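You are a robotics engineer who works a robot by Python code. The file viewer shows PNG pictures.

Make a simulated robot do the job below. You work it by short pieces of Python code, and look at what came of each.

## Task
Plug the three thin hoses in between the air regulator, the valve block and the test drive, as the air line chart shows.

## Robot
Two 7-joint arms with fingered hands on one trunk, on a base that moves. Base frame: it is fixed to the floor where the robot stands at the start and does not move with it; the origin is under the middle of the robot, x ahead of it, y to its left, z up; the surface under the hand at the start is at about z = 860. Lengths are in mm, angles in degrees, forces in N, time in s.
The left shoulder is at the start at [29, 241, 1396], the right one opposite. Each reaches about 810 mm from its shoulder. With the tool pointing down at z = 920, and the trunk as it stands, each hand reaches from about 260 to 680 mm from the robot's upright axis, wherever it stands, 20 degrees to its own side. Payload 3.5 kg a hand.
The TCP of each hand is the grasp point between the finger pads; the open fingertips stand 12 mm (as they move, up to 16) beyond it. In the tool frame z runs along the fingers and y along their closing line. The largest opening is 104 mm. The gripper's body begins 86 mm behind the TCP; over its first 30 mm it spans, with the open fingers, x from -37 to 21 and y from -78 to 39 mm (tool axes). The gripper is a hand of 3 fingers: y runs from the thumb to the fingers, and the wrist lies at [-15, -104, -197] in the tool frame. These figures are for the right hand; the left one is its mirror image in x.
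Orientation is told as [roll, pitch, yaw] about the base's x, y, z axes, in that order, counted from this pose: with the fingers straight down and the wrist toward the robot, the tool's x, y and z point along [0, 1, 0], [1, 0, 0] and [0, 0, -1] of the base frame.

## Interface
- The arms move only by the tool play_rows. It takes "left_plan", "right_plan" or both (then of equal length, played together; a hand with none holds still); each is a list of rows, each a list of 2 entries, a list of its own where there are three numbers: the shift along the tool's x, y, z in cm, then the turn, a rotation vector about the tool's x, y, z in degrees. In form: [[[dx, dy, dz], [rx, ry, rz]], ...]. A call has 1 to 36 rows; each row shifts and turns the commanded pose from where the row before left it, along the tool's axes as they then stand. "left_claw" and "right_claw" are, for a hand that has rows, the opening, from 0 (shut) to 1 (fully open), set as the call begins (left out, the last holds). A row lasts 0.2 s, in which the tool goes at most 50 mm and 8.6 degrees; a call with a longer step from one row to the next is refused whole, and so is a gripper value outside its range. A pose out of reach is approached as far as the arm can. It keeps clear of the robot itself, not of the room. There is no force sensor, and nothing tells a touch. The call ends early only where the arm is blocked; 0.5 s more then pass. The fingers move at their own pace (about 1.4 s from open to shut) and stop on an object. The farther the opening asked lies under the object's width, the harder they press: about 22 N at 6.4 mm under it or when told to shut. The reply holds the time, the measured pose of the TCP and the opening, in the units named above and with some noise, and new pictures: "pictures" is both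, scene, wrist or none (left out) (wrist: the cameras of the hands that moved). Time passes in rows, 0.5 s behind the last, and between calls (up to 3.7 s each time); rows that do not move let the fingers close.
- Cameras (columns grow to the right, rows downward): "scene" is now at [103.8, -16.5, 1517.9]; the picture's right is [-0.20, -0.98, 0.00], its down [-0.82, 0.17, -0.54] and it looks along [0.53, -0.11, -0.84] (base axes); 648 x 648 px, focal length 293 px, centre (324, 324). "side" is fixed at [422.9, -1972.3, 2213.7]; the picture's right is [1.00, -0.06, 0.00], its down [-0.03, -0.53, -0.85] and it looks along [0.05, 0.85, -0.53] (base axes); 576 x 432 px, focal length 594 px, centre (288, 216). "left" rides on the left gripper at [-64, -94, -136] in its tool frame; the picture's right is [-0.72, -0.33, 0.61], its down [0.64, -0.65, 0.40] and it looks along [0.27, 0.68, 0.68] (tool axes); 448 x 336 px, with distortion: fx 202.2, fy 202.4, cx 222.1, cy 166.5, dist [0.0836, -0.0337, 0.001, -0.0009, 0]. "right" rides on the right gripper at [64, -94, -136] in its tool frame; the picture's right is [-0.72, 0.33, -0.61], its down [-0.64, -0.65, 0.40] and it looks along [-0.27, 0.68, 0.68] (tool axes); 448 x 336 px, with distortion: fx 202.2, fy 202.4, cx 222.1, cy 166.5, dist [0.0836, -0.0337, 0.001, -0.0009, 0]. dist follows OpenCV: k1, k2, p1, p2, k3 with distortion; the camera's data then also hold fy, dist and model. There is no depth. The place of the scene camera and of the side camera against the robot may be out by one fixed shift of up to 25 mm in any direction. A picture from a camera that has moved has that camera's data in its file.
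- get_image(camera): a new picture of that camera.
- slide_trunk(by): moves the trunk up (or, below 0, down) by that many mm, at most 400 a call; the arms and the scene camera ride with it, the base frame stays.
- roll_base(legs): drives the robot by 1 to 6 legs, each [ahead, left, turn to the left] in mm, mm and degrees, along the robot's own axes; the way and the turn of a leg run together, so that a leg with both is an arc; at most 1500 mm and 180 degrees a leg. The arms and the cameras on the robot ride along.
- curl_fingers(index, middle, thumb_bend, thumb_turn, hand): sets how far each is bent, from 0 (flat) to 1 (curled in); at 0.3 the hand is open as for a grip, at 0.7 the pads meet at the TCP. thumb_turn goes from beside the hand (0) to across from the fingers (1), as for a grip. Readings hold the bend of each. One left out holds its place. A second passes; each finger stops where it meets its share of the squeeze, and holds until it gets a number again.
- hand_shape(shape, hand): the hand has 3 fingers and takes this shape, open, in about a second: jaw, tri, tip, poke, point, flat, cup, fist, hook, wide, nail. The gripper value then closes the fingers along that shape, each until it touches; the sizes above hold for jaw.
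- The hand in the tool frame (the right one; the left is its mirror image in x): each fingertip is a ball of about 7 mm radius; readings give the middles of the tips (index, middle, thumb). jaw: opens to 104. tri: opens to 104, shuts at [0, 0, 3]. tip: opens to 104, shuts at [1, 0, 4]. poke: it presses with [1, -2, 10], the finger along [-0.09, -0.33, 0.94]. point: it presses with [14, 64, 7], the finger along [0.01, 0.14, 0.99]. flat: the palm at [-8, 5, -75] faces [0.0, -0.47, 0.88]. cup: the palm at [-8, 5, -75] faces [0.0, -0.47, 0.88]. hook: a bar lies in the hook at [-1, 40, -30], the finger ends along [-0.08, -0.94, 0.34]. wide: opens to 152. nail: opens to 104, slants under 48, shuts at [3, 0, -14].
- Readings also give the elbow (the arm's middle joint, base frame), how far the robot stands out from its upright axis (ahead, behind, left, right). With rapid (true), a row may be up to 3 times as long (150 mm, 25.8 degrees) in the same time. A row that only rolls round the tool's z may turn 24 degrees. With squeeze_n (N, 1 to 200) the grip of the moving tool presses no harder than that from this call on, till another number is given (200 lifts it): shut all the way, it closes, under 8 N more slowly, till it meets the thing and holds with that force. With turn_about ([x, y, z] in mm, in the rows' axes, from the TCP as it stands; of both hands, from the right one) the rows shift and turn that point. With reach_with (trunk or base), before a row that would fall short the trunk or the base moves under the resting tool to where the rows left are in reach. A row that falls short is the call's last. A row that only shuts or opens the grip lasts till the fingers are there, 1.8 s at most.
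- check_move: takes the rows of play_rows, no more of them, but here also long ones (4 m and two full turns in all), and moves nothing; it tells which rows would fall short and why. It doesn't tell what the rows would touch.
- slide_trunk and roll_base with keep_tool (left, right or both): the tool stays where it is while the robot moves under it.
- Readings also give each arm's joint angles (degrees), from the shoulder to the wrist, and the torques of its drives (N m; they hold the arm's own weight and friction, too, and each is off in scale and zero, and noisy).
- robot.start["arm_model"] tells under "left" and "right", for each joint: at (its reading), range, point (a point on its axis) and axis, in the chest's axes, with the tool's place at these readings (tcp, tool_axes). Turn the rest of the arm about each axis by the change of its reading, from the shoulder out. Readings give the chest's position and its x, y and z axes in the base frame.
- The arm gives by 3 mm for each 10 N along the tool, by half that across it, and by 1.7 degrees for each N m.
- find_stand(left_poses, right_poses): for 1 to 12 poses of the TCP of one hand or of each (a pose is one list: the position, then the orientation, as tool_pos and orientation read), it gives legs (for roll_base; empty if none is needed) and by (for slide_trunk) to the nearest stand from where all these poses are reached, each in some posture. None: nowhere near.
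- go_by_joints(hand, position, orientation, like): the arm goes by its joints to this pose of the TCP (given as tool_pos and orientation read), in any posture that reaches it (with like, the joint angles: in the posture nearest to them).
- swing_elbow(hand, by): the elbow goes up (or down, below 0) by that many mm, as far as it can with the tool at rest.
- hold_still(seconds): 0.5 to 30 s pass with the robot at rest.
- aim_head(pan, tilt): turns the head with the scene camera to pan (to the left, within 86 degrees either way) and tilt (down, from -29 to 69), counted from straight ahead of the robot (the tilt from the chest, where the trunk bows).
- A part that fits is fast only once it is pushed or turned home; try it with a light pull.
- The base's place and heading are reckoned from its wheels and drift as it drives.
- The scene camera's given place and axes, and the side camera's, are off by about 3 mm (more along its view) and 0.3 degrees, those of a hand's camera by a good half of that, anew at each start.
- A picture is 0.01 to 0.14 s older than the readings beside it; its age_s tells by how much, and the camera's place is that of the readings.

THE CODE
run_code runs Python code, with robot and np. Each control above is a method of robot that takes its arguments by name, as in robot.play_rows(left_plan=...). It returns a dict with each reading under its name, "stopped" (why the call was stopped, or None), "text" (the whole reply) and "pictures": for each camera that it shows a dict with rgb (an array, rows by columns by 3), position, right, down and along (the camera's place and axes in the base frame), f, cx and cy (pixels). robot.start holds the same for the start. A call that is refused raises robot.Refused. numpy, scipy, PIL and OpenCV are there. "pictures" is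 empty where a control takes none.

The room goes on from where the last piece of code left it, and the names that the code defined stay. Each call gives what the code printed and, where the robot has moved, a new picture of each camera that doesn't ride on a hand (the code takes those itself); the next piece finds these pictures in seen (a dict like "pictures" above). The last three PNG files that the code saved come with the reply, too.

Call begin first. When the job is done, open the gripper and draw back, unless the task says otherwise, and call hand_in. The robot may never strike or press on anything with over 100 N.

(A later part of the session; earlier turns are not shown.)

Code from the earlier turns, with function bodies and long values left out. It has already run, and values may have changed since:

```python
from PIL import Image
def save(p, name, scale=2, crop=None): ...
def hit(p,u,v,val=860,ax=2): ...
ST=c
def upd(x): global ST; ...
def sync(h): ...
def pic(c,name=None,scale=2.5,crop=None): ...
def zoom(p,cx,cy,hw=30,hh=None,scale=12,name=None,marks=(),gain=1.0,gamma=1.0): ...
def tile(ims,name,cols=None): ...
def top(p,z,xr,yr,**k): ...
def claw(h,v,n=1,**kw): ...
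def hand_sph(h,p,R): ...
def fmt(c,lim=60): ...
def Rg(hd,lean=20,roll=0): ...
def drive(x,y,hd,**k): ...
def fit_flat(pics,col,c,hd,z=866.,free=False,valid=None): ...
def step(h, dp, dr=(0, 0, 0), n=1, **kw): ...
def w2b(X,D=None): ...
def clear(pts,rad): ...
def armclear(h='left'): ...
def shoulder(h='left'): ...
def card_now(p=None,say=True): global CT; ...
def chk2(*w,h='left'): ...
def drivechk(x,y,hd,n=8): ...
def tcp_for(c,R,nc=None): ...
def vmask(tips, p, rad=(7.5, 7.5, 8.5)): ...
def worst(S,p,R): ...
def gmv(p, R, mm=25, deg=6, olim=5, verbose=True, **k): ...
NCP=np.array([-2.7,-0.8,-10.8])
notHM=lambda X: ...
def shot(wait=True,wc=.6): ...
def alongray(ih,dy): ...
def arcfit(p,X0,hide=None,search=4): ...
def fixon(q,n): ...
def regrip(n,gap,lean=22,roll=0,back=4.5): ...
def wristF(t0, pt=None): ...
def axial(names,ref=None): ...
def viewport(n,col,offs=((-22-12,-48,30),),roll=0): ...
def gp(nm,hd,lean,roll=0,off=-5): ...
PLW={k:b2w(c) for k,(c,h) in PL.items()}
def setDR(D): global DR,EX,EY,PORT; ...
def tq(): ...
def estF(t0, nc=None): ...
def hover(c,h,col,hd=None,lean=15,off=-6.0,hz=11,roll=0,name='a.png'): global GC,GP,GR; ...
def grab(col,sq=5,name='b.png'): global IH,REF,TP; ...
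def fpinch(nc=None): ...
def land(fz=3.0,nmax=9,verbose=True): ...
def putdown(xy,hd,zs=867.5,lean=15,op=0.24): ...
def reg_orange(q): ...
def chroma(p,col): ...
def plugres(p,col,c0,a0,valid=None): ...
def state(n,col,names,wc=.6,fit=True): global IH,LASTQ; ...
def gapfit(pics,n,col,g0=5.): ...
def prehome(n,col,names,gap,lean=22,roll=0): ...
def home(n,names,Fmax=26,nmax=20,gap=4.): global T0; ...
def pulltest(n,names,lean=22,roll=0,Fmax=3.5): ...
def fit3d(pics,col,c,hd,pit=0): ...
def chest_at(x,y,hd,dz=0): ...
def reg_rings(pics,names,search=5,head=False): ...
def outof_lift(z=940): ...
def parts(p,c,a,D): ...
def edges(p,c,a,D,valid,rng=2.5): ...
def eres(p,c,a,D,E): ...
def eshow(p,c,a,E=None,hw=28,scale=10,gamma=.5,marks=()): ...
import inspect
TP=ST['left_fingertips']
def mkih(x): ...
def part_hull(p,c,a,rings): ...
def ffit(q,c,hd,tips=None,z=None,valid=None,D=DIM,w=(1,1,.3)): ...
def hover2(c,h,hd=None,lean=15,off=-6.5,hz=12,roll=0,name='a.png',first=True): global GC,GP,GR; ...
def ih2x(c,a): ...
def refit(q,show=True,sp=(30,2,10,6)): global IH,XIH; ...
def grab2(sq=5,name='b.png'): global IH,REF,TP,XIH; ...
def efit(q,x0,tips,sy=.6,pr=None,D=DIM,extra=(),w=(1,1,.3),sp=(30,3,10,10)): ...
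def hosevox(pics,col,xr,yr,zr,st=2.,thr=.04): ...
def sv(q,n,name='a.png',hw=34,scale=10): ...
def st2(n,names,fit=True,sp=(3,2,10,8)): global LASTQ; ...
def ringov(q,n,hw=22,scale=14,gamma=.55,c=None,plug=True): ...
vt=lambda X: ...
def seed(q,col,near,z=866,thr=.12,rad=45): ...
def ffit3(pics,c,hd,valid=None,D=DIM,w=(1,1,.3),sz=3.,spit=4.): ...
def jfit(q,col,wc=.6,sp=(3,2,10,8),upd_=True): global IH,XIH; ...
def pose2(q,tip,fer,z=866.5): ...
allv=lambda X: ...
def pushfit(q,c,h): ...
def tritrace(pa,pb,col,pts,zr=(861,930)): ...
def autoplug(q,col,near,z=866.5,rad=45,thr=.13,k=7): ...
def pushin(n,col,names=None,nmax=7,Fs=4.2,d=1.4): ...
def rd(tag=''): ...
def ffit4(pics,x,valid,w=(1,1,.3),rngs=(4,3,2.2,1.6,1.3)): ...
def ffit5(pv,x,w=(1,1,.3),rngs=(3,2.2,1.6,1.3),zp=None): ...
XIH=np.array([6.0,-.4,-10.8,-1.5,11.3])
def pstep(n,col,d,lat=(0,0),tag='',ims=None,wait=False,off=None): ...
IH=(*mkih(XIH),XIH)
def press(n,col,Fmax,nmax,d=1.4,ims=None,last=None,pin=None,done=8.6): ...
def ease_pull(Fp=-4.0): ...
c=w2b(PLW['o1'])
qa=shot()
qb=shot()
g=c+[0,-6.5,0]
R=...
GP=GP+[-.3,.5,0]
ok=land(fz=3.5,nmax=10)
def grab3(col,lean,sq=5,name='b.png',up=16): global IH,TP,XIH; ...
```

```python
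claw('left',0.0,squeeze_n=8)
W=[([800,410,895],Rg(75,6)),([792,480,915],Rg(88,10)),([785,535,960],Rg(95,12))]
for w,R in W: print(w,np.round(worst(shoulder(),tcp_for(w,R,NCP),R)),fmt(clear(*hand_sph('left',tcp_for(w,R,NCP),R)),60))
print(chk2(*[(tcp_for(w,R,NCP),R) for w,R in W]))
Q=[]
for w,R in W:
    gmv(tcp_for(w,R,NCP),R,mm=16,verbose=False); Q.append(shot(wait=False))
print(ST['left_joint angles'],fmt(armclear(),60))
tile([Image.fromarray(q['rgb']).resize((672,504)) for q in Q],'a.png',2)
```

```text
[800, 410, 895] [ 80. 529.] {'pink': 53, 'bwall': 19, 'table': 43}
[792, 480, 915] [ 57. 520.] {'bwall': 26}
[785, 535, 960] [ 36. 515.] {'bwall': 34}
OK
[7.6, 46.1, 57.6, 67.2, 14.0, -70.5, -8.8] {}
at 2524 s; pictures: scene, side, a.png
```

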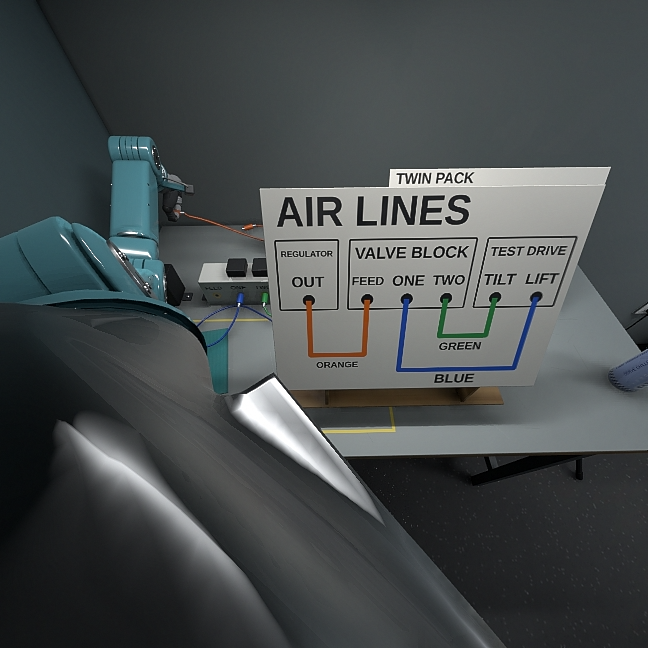

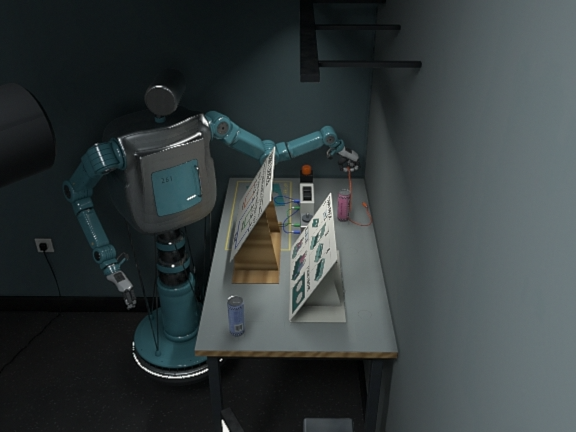

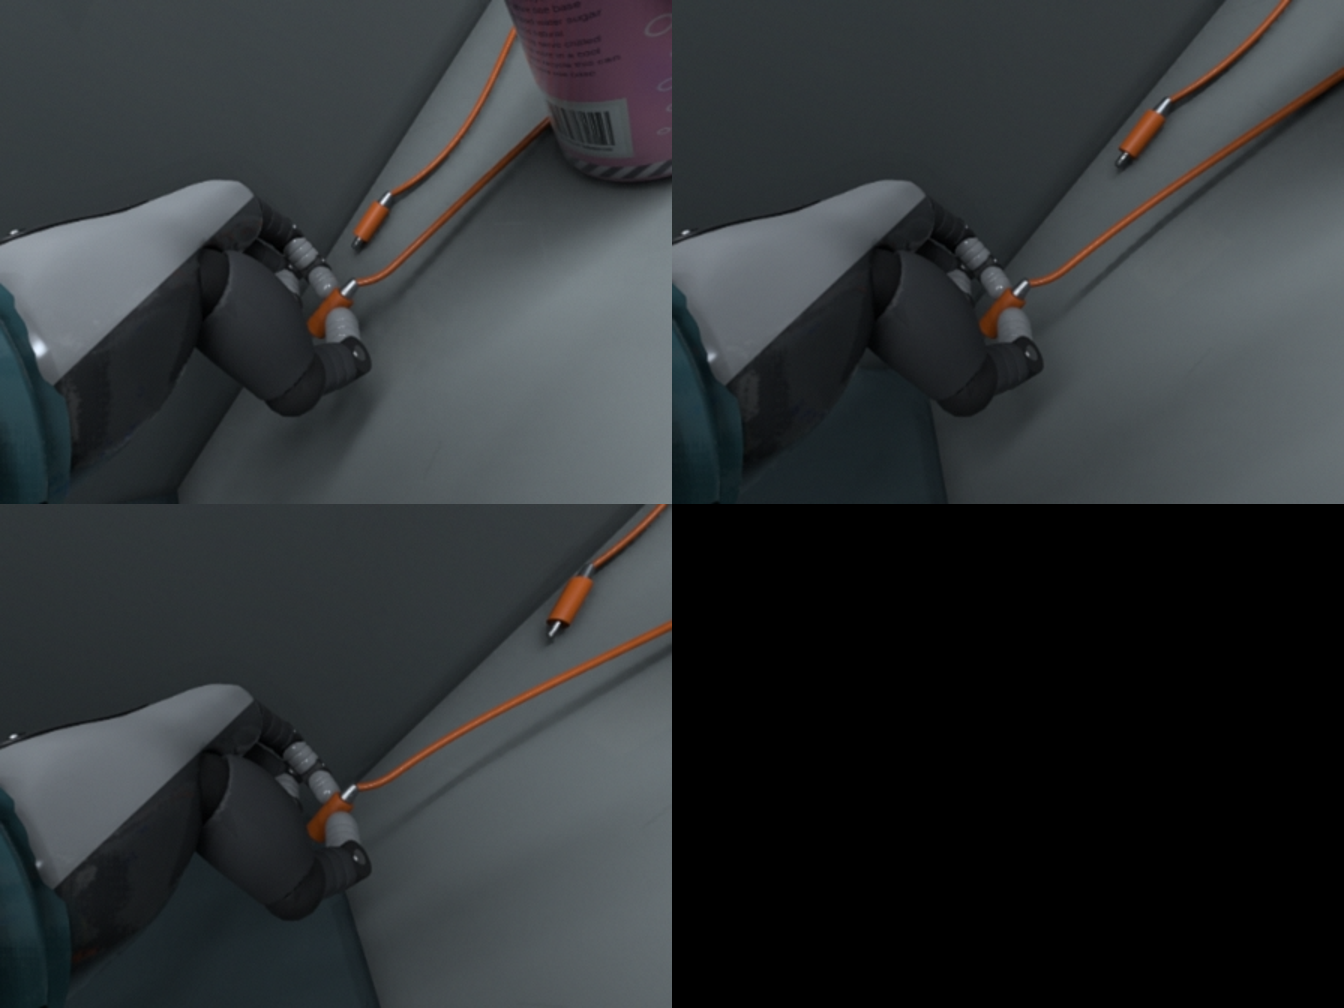

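```python
q=Q[-1]; print(pose2(q,(549/1.5,(643-504)/1.5),(594/1.5,(563-504)/1.5)), [hit(q,u/1.5,(v-504)/1.5,860).round() for u,v in ((400,740),(500,645),(640,510))])
i1=zoom(seen['side'],352,195,40,scale=7,gamma=.7)
W=[([790,550,1030],Rg(100,18,-6)),([790,555,1095],Rg(100,22,-14))]
for w,R in W: print(w,np.round(worst(shoulder(),tcp_for(w,R,NCP),R)),fmt(clear(*hand_sph('left',tcp_for(w,R,NCP),R)),60))
print(chk2(*[(tcp_for(w,R,NCP),R) for w,R in W])); i1.save('a.png')
```

```text
(array([850.23, 382.64, 866.5 ]), 116.1684221843128, np.float64(49.924255927908206)) [array([870., 524., 860.]), array([870., 421., 860.]), array([872., 326., 860.])]
[790, 550, 1030] [ 52. 528.] {'bwall': 26}
[790, 555, 1095] [ 81. 551.] {'bwall': 23}
OK
at 2524 s; pictures: scene, side, a.png
```

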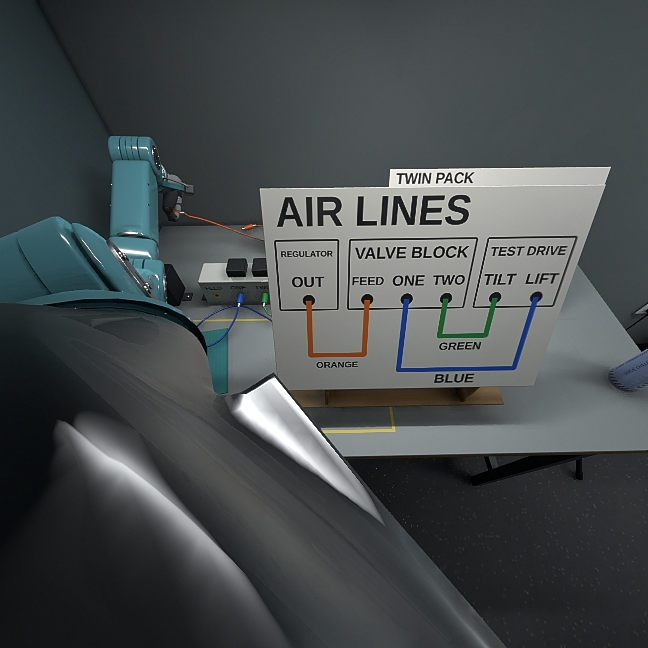

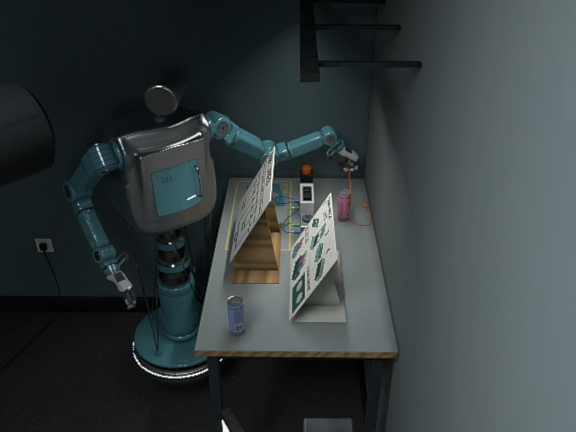

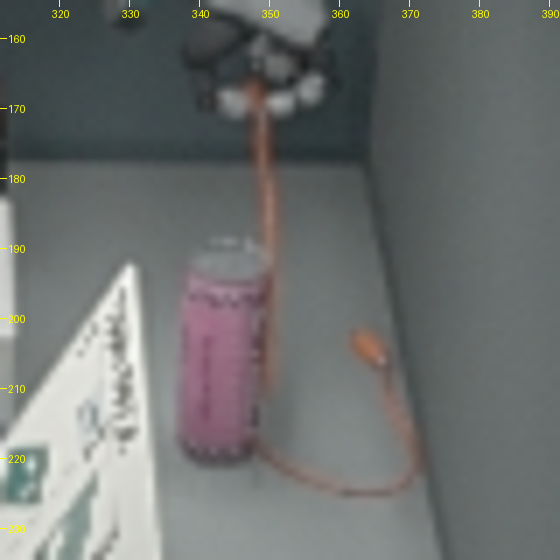

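```python
Q=[];S_=[]
for w,R in W:
    gmv(tcp_for(w,R,NCP),R,mm=16,verbose=False); Q.append(shot(wait=False)); S_.append(zoom(pic('side'),352,180,50,scale=5,gamma=.7))
print(ST['left_joint angles'],fmt(armclear(),60)); jfit(Q[-1],'orange',wc=.3,sp=(6,3,15,15))
tile([Image.fromarray(q['rgb']).resize((672,504)) for q in Q]+S_,'a.png',2)
```

```text
[29.8, 70.0, 30.6, 49.6, 14.5, -90.6, -8.4] {}
  in hand [  5.48  -1.89 -12.38 -10.22   2.74] y0 -1.9
at 2527 s; pictures: scene, side, a.png
```

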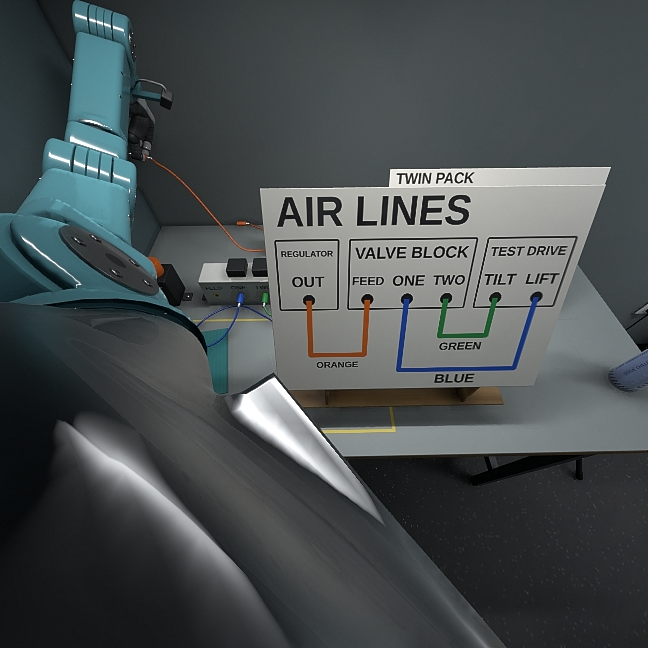

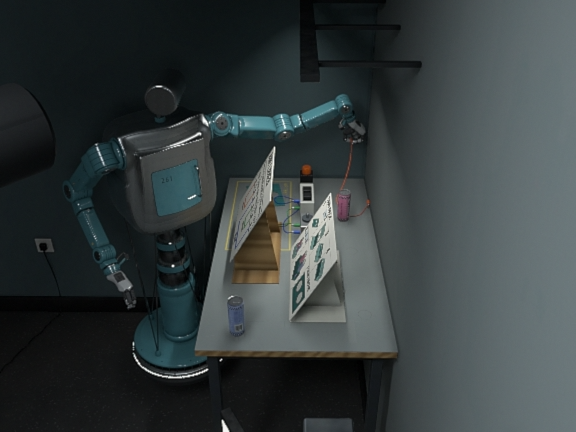

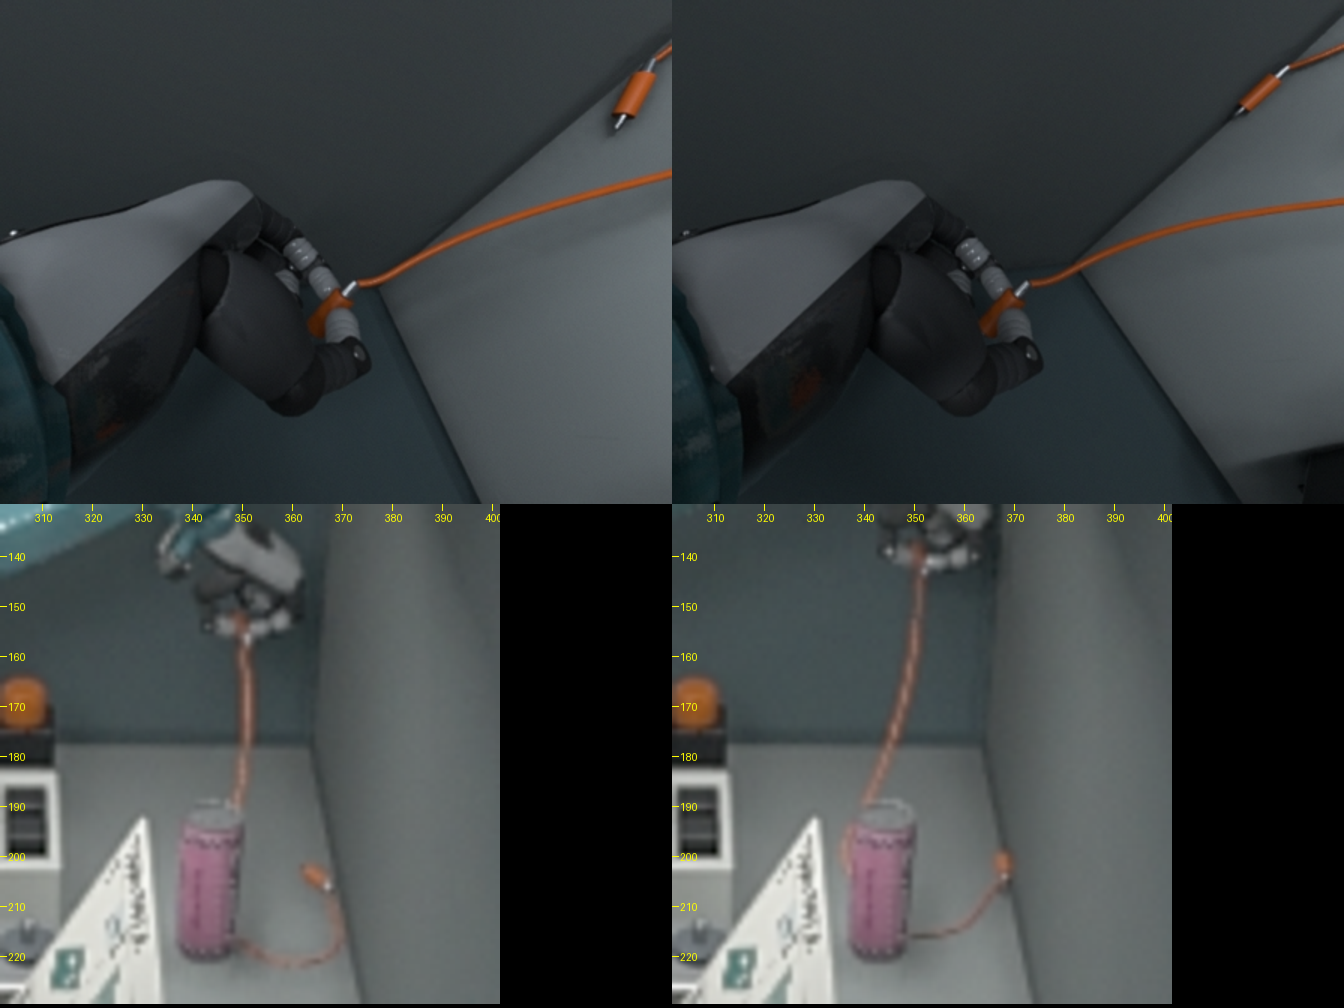

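```python
W=[([720,555,1100],Rg(100,20,-12)),([650,550,1100],Rg(102,18,-10))]
for w,R in W: print(w,np.round(worst(shoulder(),tcp_for(w,R,NCP),R)),fmt(clear(*hand_sph('left',tcp_for(w,R,NCP),R)),60))
print(chk2(*[(tcp_for(w,R,NCP),R) for w,R in W]))
Q=[];S_=[]
for w,R in W:
    gmv(tcp_for(w,R,NCP),R,mm=16,verbose=False); Q.append(shot(wait=False)); S_.append(zoom(pic('side'),340,180,50,scale=5,gamma=.7))
print(ST['left_joint angles'],ST['left_elbow'],fmt(armclear(),60)); jfit(Q[-1],'orange',wc=.3,sp=(6,3,15,15))
tile([Image.fromarray(q['rgb']).resize((672,504)) for q in Q]+S_,'a.png',2)
```

```text
[720, 555, 1100] [ 14. 481.] {}
[650, 550, 1100] [-20. 411.] {}
OK
[-5.9, 48.9, 71.8, 102.3, 14.9, -114.9, -5.9] [394.1, 494.4, 1098.0] {}
  in hand [  5.44  -1.92 -12.52  -6.56   4.75] y0 -1.9
at 2530 s; pictures: scene, side, a.png
```

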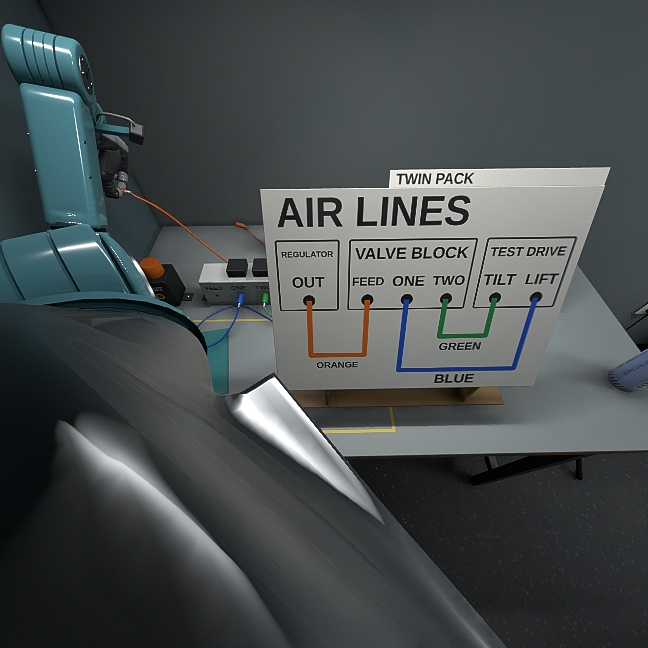

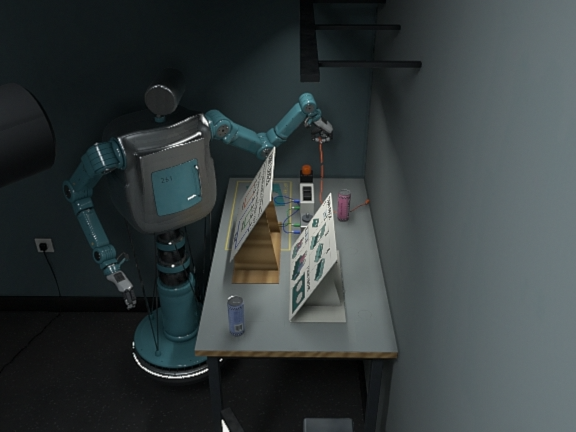

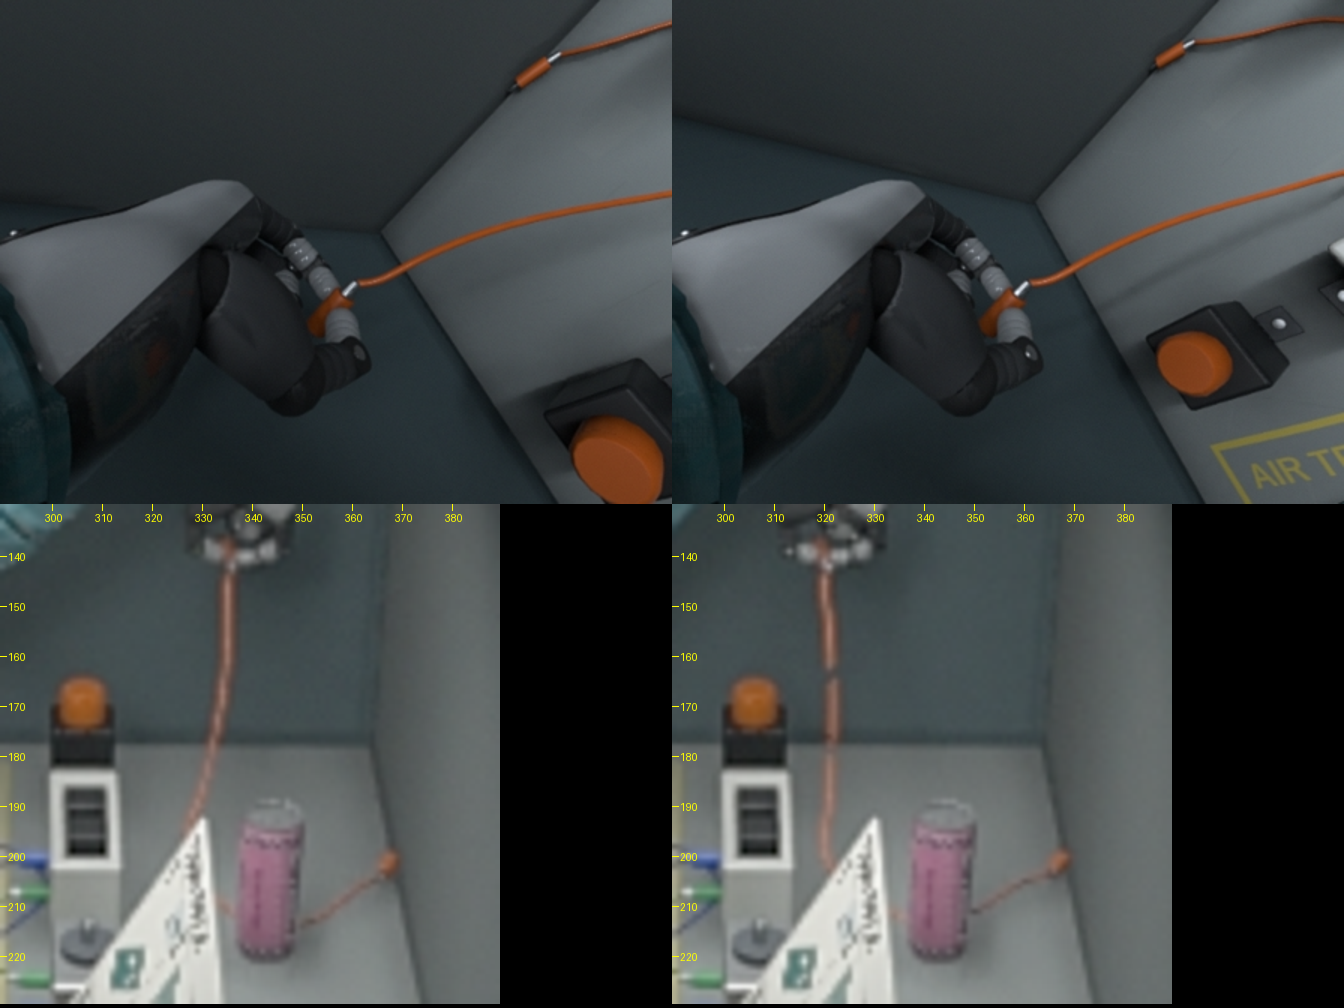

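```python
R=Rg(100,14,-6); gmv(tcp_for([650,545,1050],R,NCP),R,mm=14,verbose=False)
r=upd(robot.slide_trunk(by=57,keep_tool='left')); sync('left'); sync('right'); print(r['stopped'],fmt(armclear(),90),shoulder(),ST['left_elbow'])
r=drive(8,150,-40,keep_tool='left'); print(r['stopped'], fmt(armclear(),90))
r=drive(-30,105,-29,keep_tool='left'); print(r['stopped'], fmt(armclear(),90))
q=shot(); jfit(q,'orange',wc=.3,sp=(6,3,15,15)); save(q,'a.png',2)
```

```text
None {} [ 214.64  325.33 1328.61] [336.5, 470.3, 1089.9]
left [646.9, 550.5, 1039.8] [13.8, 6.1, 10.1] w 7.4 q [0.0, 38.7, 57.1, 95.2, 14.6, -93.2, -6.0] elb [330.4, 461.0, 1109.2]
right [-51.3, -163.8, 733.4] [0.0, -9.9, -39.5] w 20.8 q [-47.9, 9.6, 0.9, 98.5, -5.0, -0.9, 14.4] elb [-308.8, 35.1, 1116.2]
 base [9.2, 147.1, -39.5] chest [24.2, 133.8, 1330.8] [0.768, -0.6385, -0.05] out [292.0, 244.0, 760.0, 342.0] t 2535.8
None {}
left [644.0, 552.6, 1040.0] [14.0, 5.9, 10.5] w 7.3 q [22.4, 46.2, 31.5, 72.8, 14.5, -83.2, -5.7] elb [306.3, 451.3, 1153.3]
right [-33.2, -211.4, 734.1] [0.1, -9.9, -28.7] w 20.8 q [-47.9, 9.6, 0.9, 98.5, -4.9, -0.9, 14.4] elb [-322.2, -69.0, 1117.8]
 base [-29.4, 100.3, -29.3] chest [-14.4, 95.7, 1329.8] [0.8731, -0.485, -0.0502] out [432.0, 243.0, 755.0, 342.0] t 2538.1
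None {}
  in hand [  5.11  -1.95 -12.42  -7.44   1.47] y0 -1.9
at 2539 s; pictures: scene, side, a.png
```

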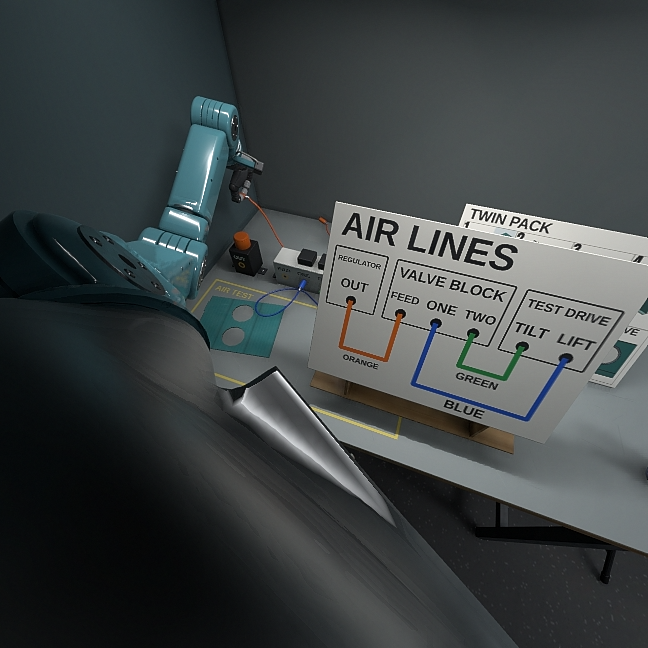

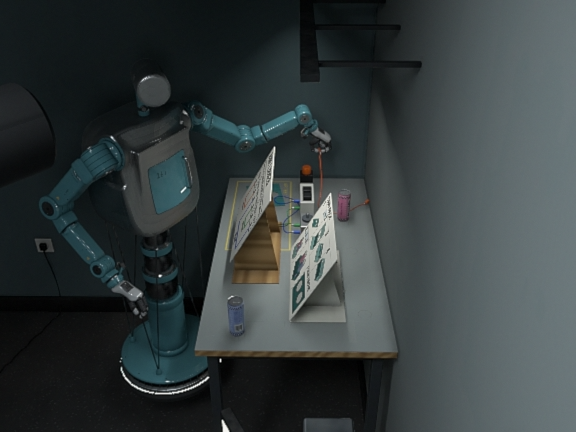

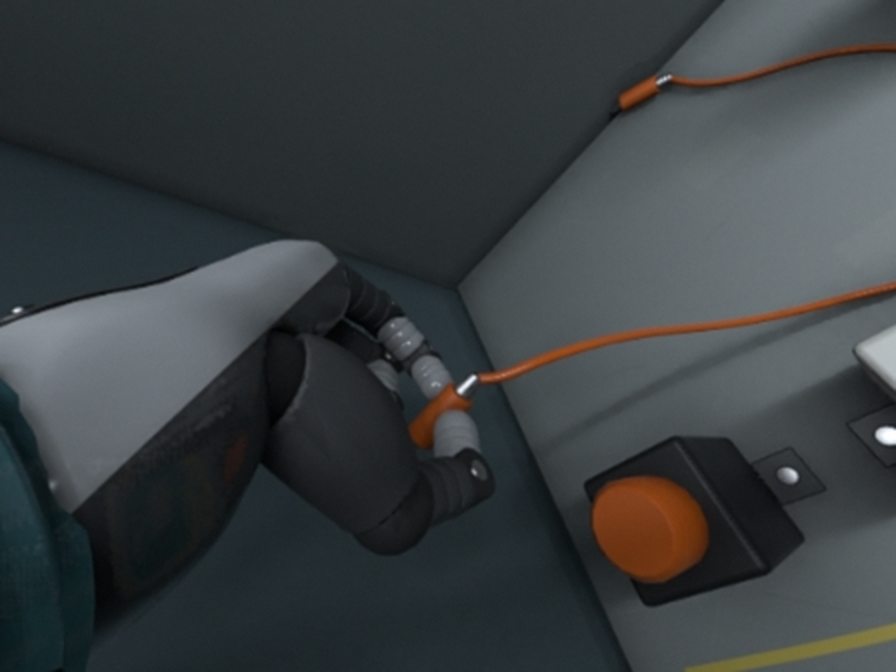

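```python
W=[([585,540,1025],Rg(100,12,-3)),([520,532,995],Rg(102,10,0)),([460,530,945],Rg(105,10,0))]
for w,R in W: print(w,np.round(worst(shoulder(),tcp_for(w,R,NCP),R)),fmt(clear(*hand_sph('left',tcp_for(w,R,NCP),R)),60))
print(chk2(*[(tcp_for(w,R,NCP),R) for w,R in W]))
Q=[];S_=[]
for w,R in W:
    gmv(tcp_for(w,R,NCP),R,mm=14,verbose=False); Q.append(shot(wait=False)); S_.append(zoom(pic('scene'),275,240,56,scale=4,gamma=.7))
print(ST['left_joint angles'],ST['left_elbow'],fmt(armclear(),60)); jfit(Q[-1],'orange',wc=.3,sp=(6,3,15,15))
tile([Image.fromarray(q['rgb']) for q in Q]+S_,'a.png',3)
```

```text
[585, 540, 1025] [  7. 445.] {'reg': 52}
[520, 532, 995] [-10. 392.] {'reg': 26}
[460, 530, 945] [-14. 369.] {'reg': 53}
OK
[-13.8, 13.7, 55.1, 113.1, 15.2, -75.1, -3.9] [106.5, 409.9, 1046.9] {}
  in hand [  4.52  -1.98 -12.27  -7.24  -1.56] y0 -1.7
at 2545 s; pictures: scene, side, a.png
```

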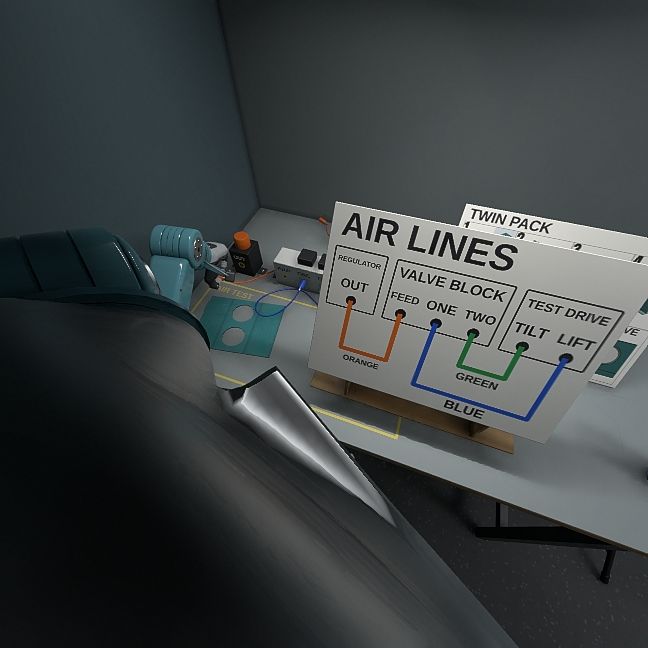

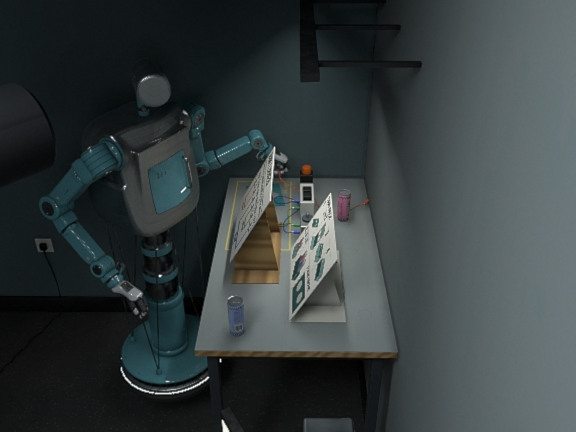

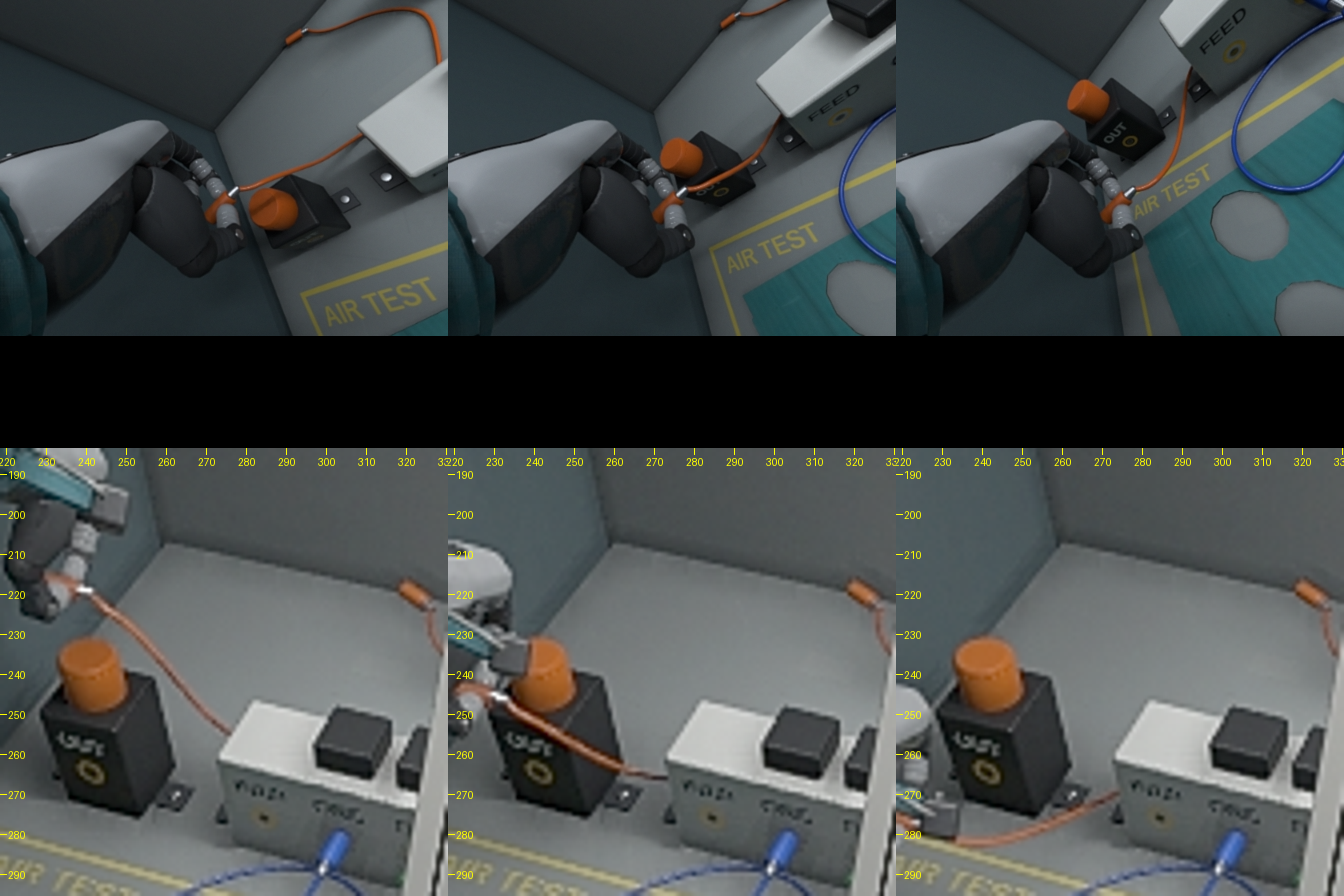

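```python
W=[([410,535,920],Rg(108,10,0)),([365,540,905],Rg(110,10,0)),([325,545,900],Rg(112,10,0))]
for w,R in W: print(w,np.round(worst(shoulder(),tcp_for(w,R,NCP),R)),fmt(clear(*hand_sph('left',tcp_for(w,R,NCP),R)),60))
print(chk2(*[(tcp_for(w,R,NCP),R) for w,R in W]))
Q=[];S_=[]
for w,R in W[:2]:
    gmv(tcp_for(w,R,NCP),R,mm=12,verbose=False); Q.append(shot(wait=False)); s=pic('scene'); S_.append(zoom(s,280,240,56,scale=4,gamma=.7)); S_.append(zoom(pic('side'),335,200,37,scale=6,gamma=.7))
print(ST['left_joint angles'],ST['left_elbow'],fmt(armclear(),60)); jfit(Q[-1],'orange',wc=.3,sp=(6,3,15,15))
tile([Image.fromarray(q['rgb']) for q in Q]+S_,'a.png',2)
```

```text
[410, 535, 920] [-17. 354.] {}
[365, 540, 905] [-18. 343.] {'table': 53}
[325, 545, 900] [-19. 333.] {'table': 48}
OK
[-35.8, 7.2, 51.4, 119.1, 17.0, -61.1, 10.6] [1.9, 432.2, 1085.6] {}
  in hand [  5.2   -1.7  -10.95  -9.67  -2.57] y0 -1.4
at 2548 s; pictures: scene, side, a.png
```

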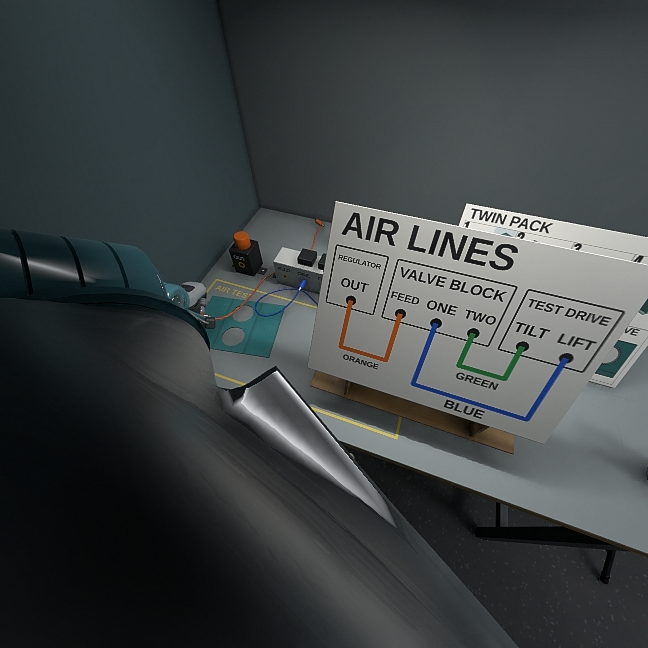

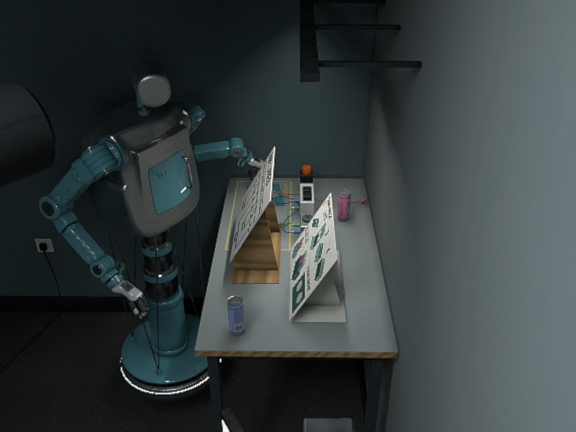

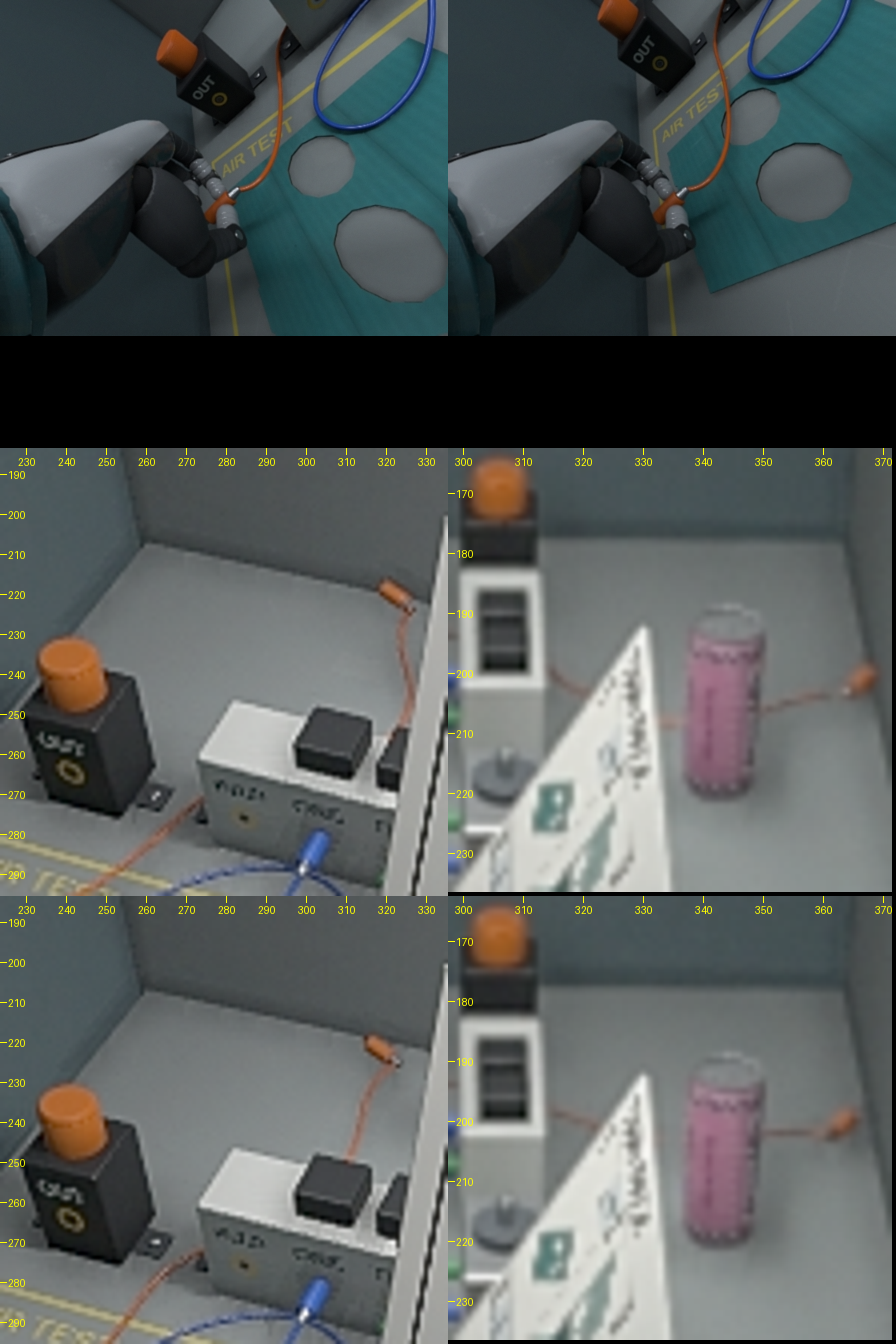

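```python
bx,by,h0=ST['robot x, y, heading']; print(drivechk(bx-80,by-10,h0))
r=drive(bx-80,by-10,h0); print(r['stopped']); q=shot(); i0=jfit(q,'orange',wc=.3,sp=(6,3,15,15)); s=pic('scene')
tile([Image.fromarray(q['rgb']),i0,zoom(s,280,225,56,scale=4,gamma=.7),zoom(pic('side'),335,200,37,scale=6,gamma=.7)],'a.png',2)
```

```text
{'left': {'lwall': 78, 'table': 12}, 'right': {}}
left [283.0, 535.9, 893.4] [10.1, -0.2, 19.7] w 6.5 q [-35.7, 7.2, 51.4, 119.1, 17.0, -61.0, 10.5] elb [-79.6, 422.7, 1085.5]
right [-115.3, -221.3, 733.5] [0.1, -9.9, -28.7] w 20.8 q [-47.9, 9.6, 0.9, 98.6, -4.9, -0.9, 14.4] elb [-405.6, -74.2, 1119.7]
 base [-109.0, 94.6, -29.0] chest [-94.7, 85.6, 1329.9] [0.8734, -0.4843, -0.0507] out [240.0, 243.0, 618.0, 342.0] t 2549.8
None
  in hand [  5.11  -1.63 -10.76  -8.02  -1.25] y0 -1.4
at 2550 s; pictures: scene, side, a.png
```

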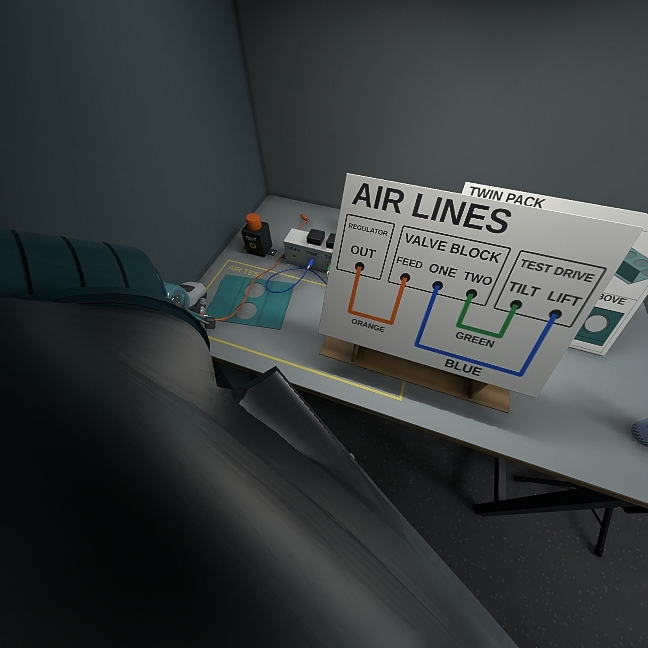

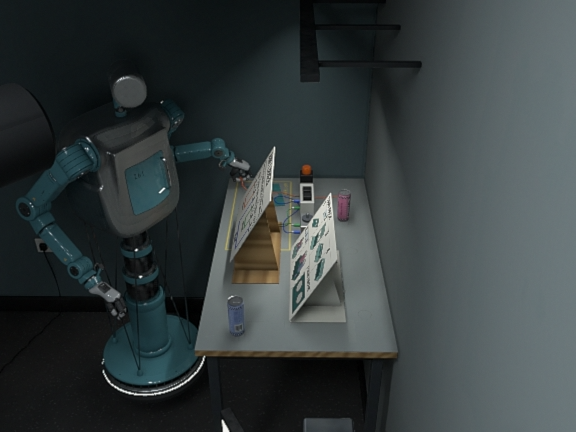

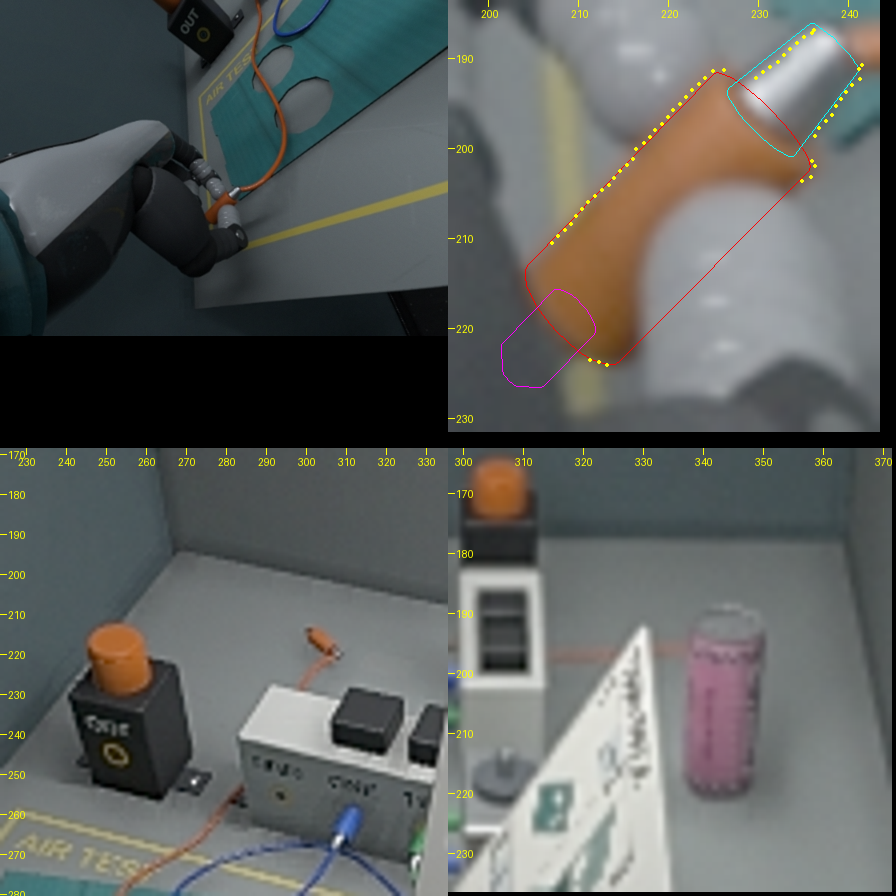

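```python
print('o2',pose2(s,(299,212.5),(308.5,220.5)))
R=Rg(100,3,0); gmv(tcp_for([292,525,885],R,IH[0]),R,mm=10,verbose=False)
gmv(tcp_for([292,525,867.3],R,IH[0]),R,mm=5,verbose=False); print(fpinch(IH[0]),np.degrees(R@IH[1])); claw('left',0.22,squeeze_n=5); qa=shot(); step('left',[0,0,36],n=4); qb=shot()
a=R@IH[1]; h0=np.degrees(np.arctan2(a[1],a[0]))
for q in (qa,qb): print(fit_flat([q],'orange',np.array([292,525,866.9]),h0,z=866.9,valid=vmask(q['tips'],q)))
tile([zoom(qa,222,207,36,scale=6,gamma=.5),zoom(qb,250,212,36,scale=6,gamma=.5)],'a.png')
```

```text
o2 (array([760.1, 471.1, 866.5]), 58.25552924629714, np.float64(54.28656237606487))
[291.69 525.76 868.5 ] [-17.7   54.33   4.22]
(array([289.09, 525.11, 866.9 ]), np.float64(108.92735113040149))
(array([290.27, 522.78, 866.9 ]), np.float64(108.52378068966277))
at 2556 s; pictures: scene, side, a.png
```

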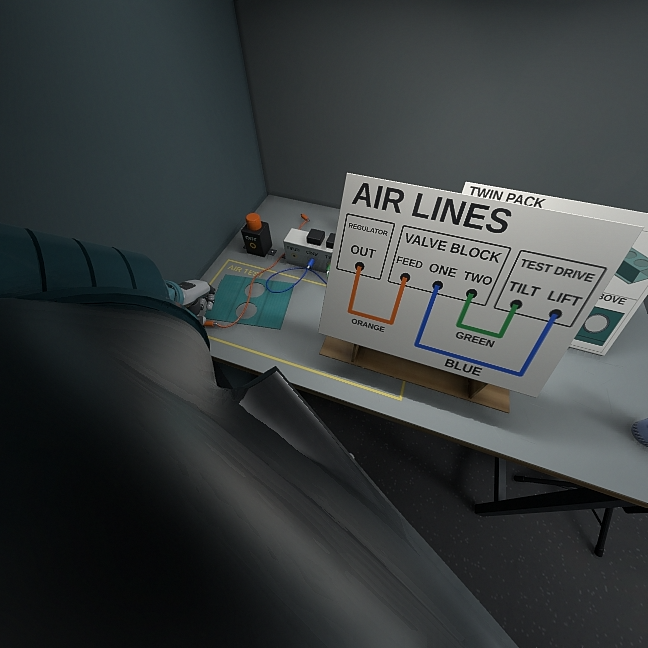

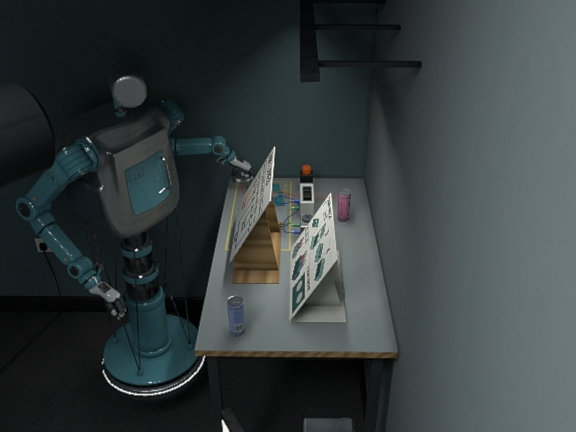

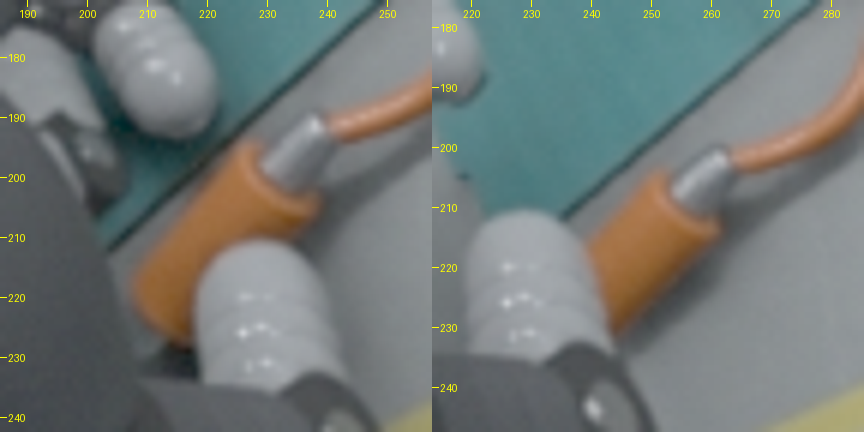

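```python
top(qb,861,(250,350),(470,580),s=7,gamma=.6).save('a.png'); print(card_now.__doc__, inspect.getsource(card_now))
```

```text
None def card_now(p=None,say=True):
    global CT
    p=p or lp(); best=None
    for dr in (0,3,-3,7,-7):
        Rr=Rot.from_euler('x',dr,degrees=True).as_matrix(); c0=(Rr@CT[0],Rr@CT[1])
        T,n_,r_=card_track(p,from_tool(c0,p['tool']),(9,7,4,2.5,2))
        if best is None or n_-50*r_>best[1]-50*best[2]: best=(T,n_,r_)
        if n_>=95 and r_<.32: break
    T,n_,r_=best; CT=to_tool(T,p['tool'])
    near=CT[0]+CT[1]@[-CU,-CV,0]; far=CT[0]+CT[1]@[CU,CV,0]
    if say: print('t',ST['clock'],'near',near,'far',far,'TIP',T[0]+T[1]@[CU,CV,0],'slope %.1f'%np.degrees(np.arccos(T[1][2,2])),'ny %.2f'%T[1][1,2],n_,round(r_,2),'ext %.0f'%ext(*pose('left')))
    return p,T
at 2556 s; pictures: a.png
```

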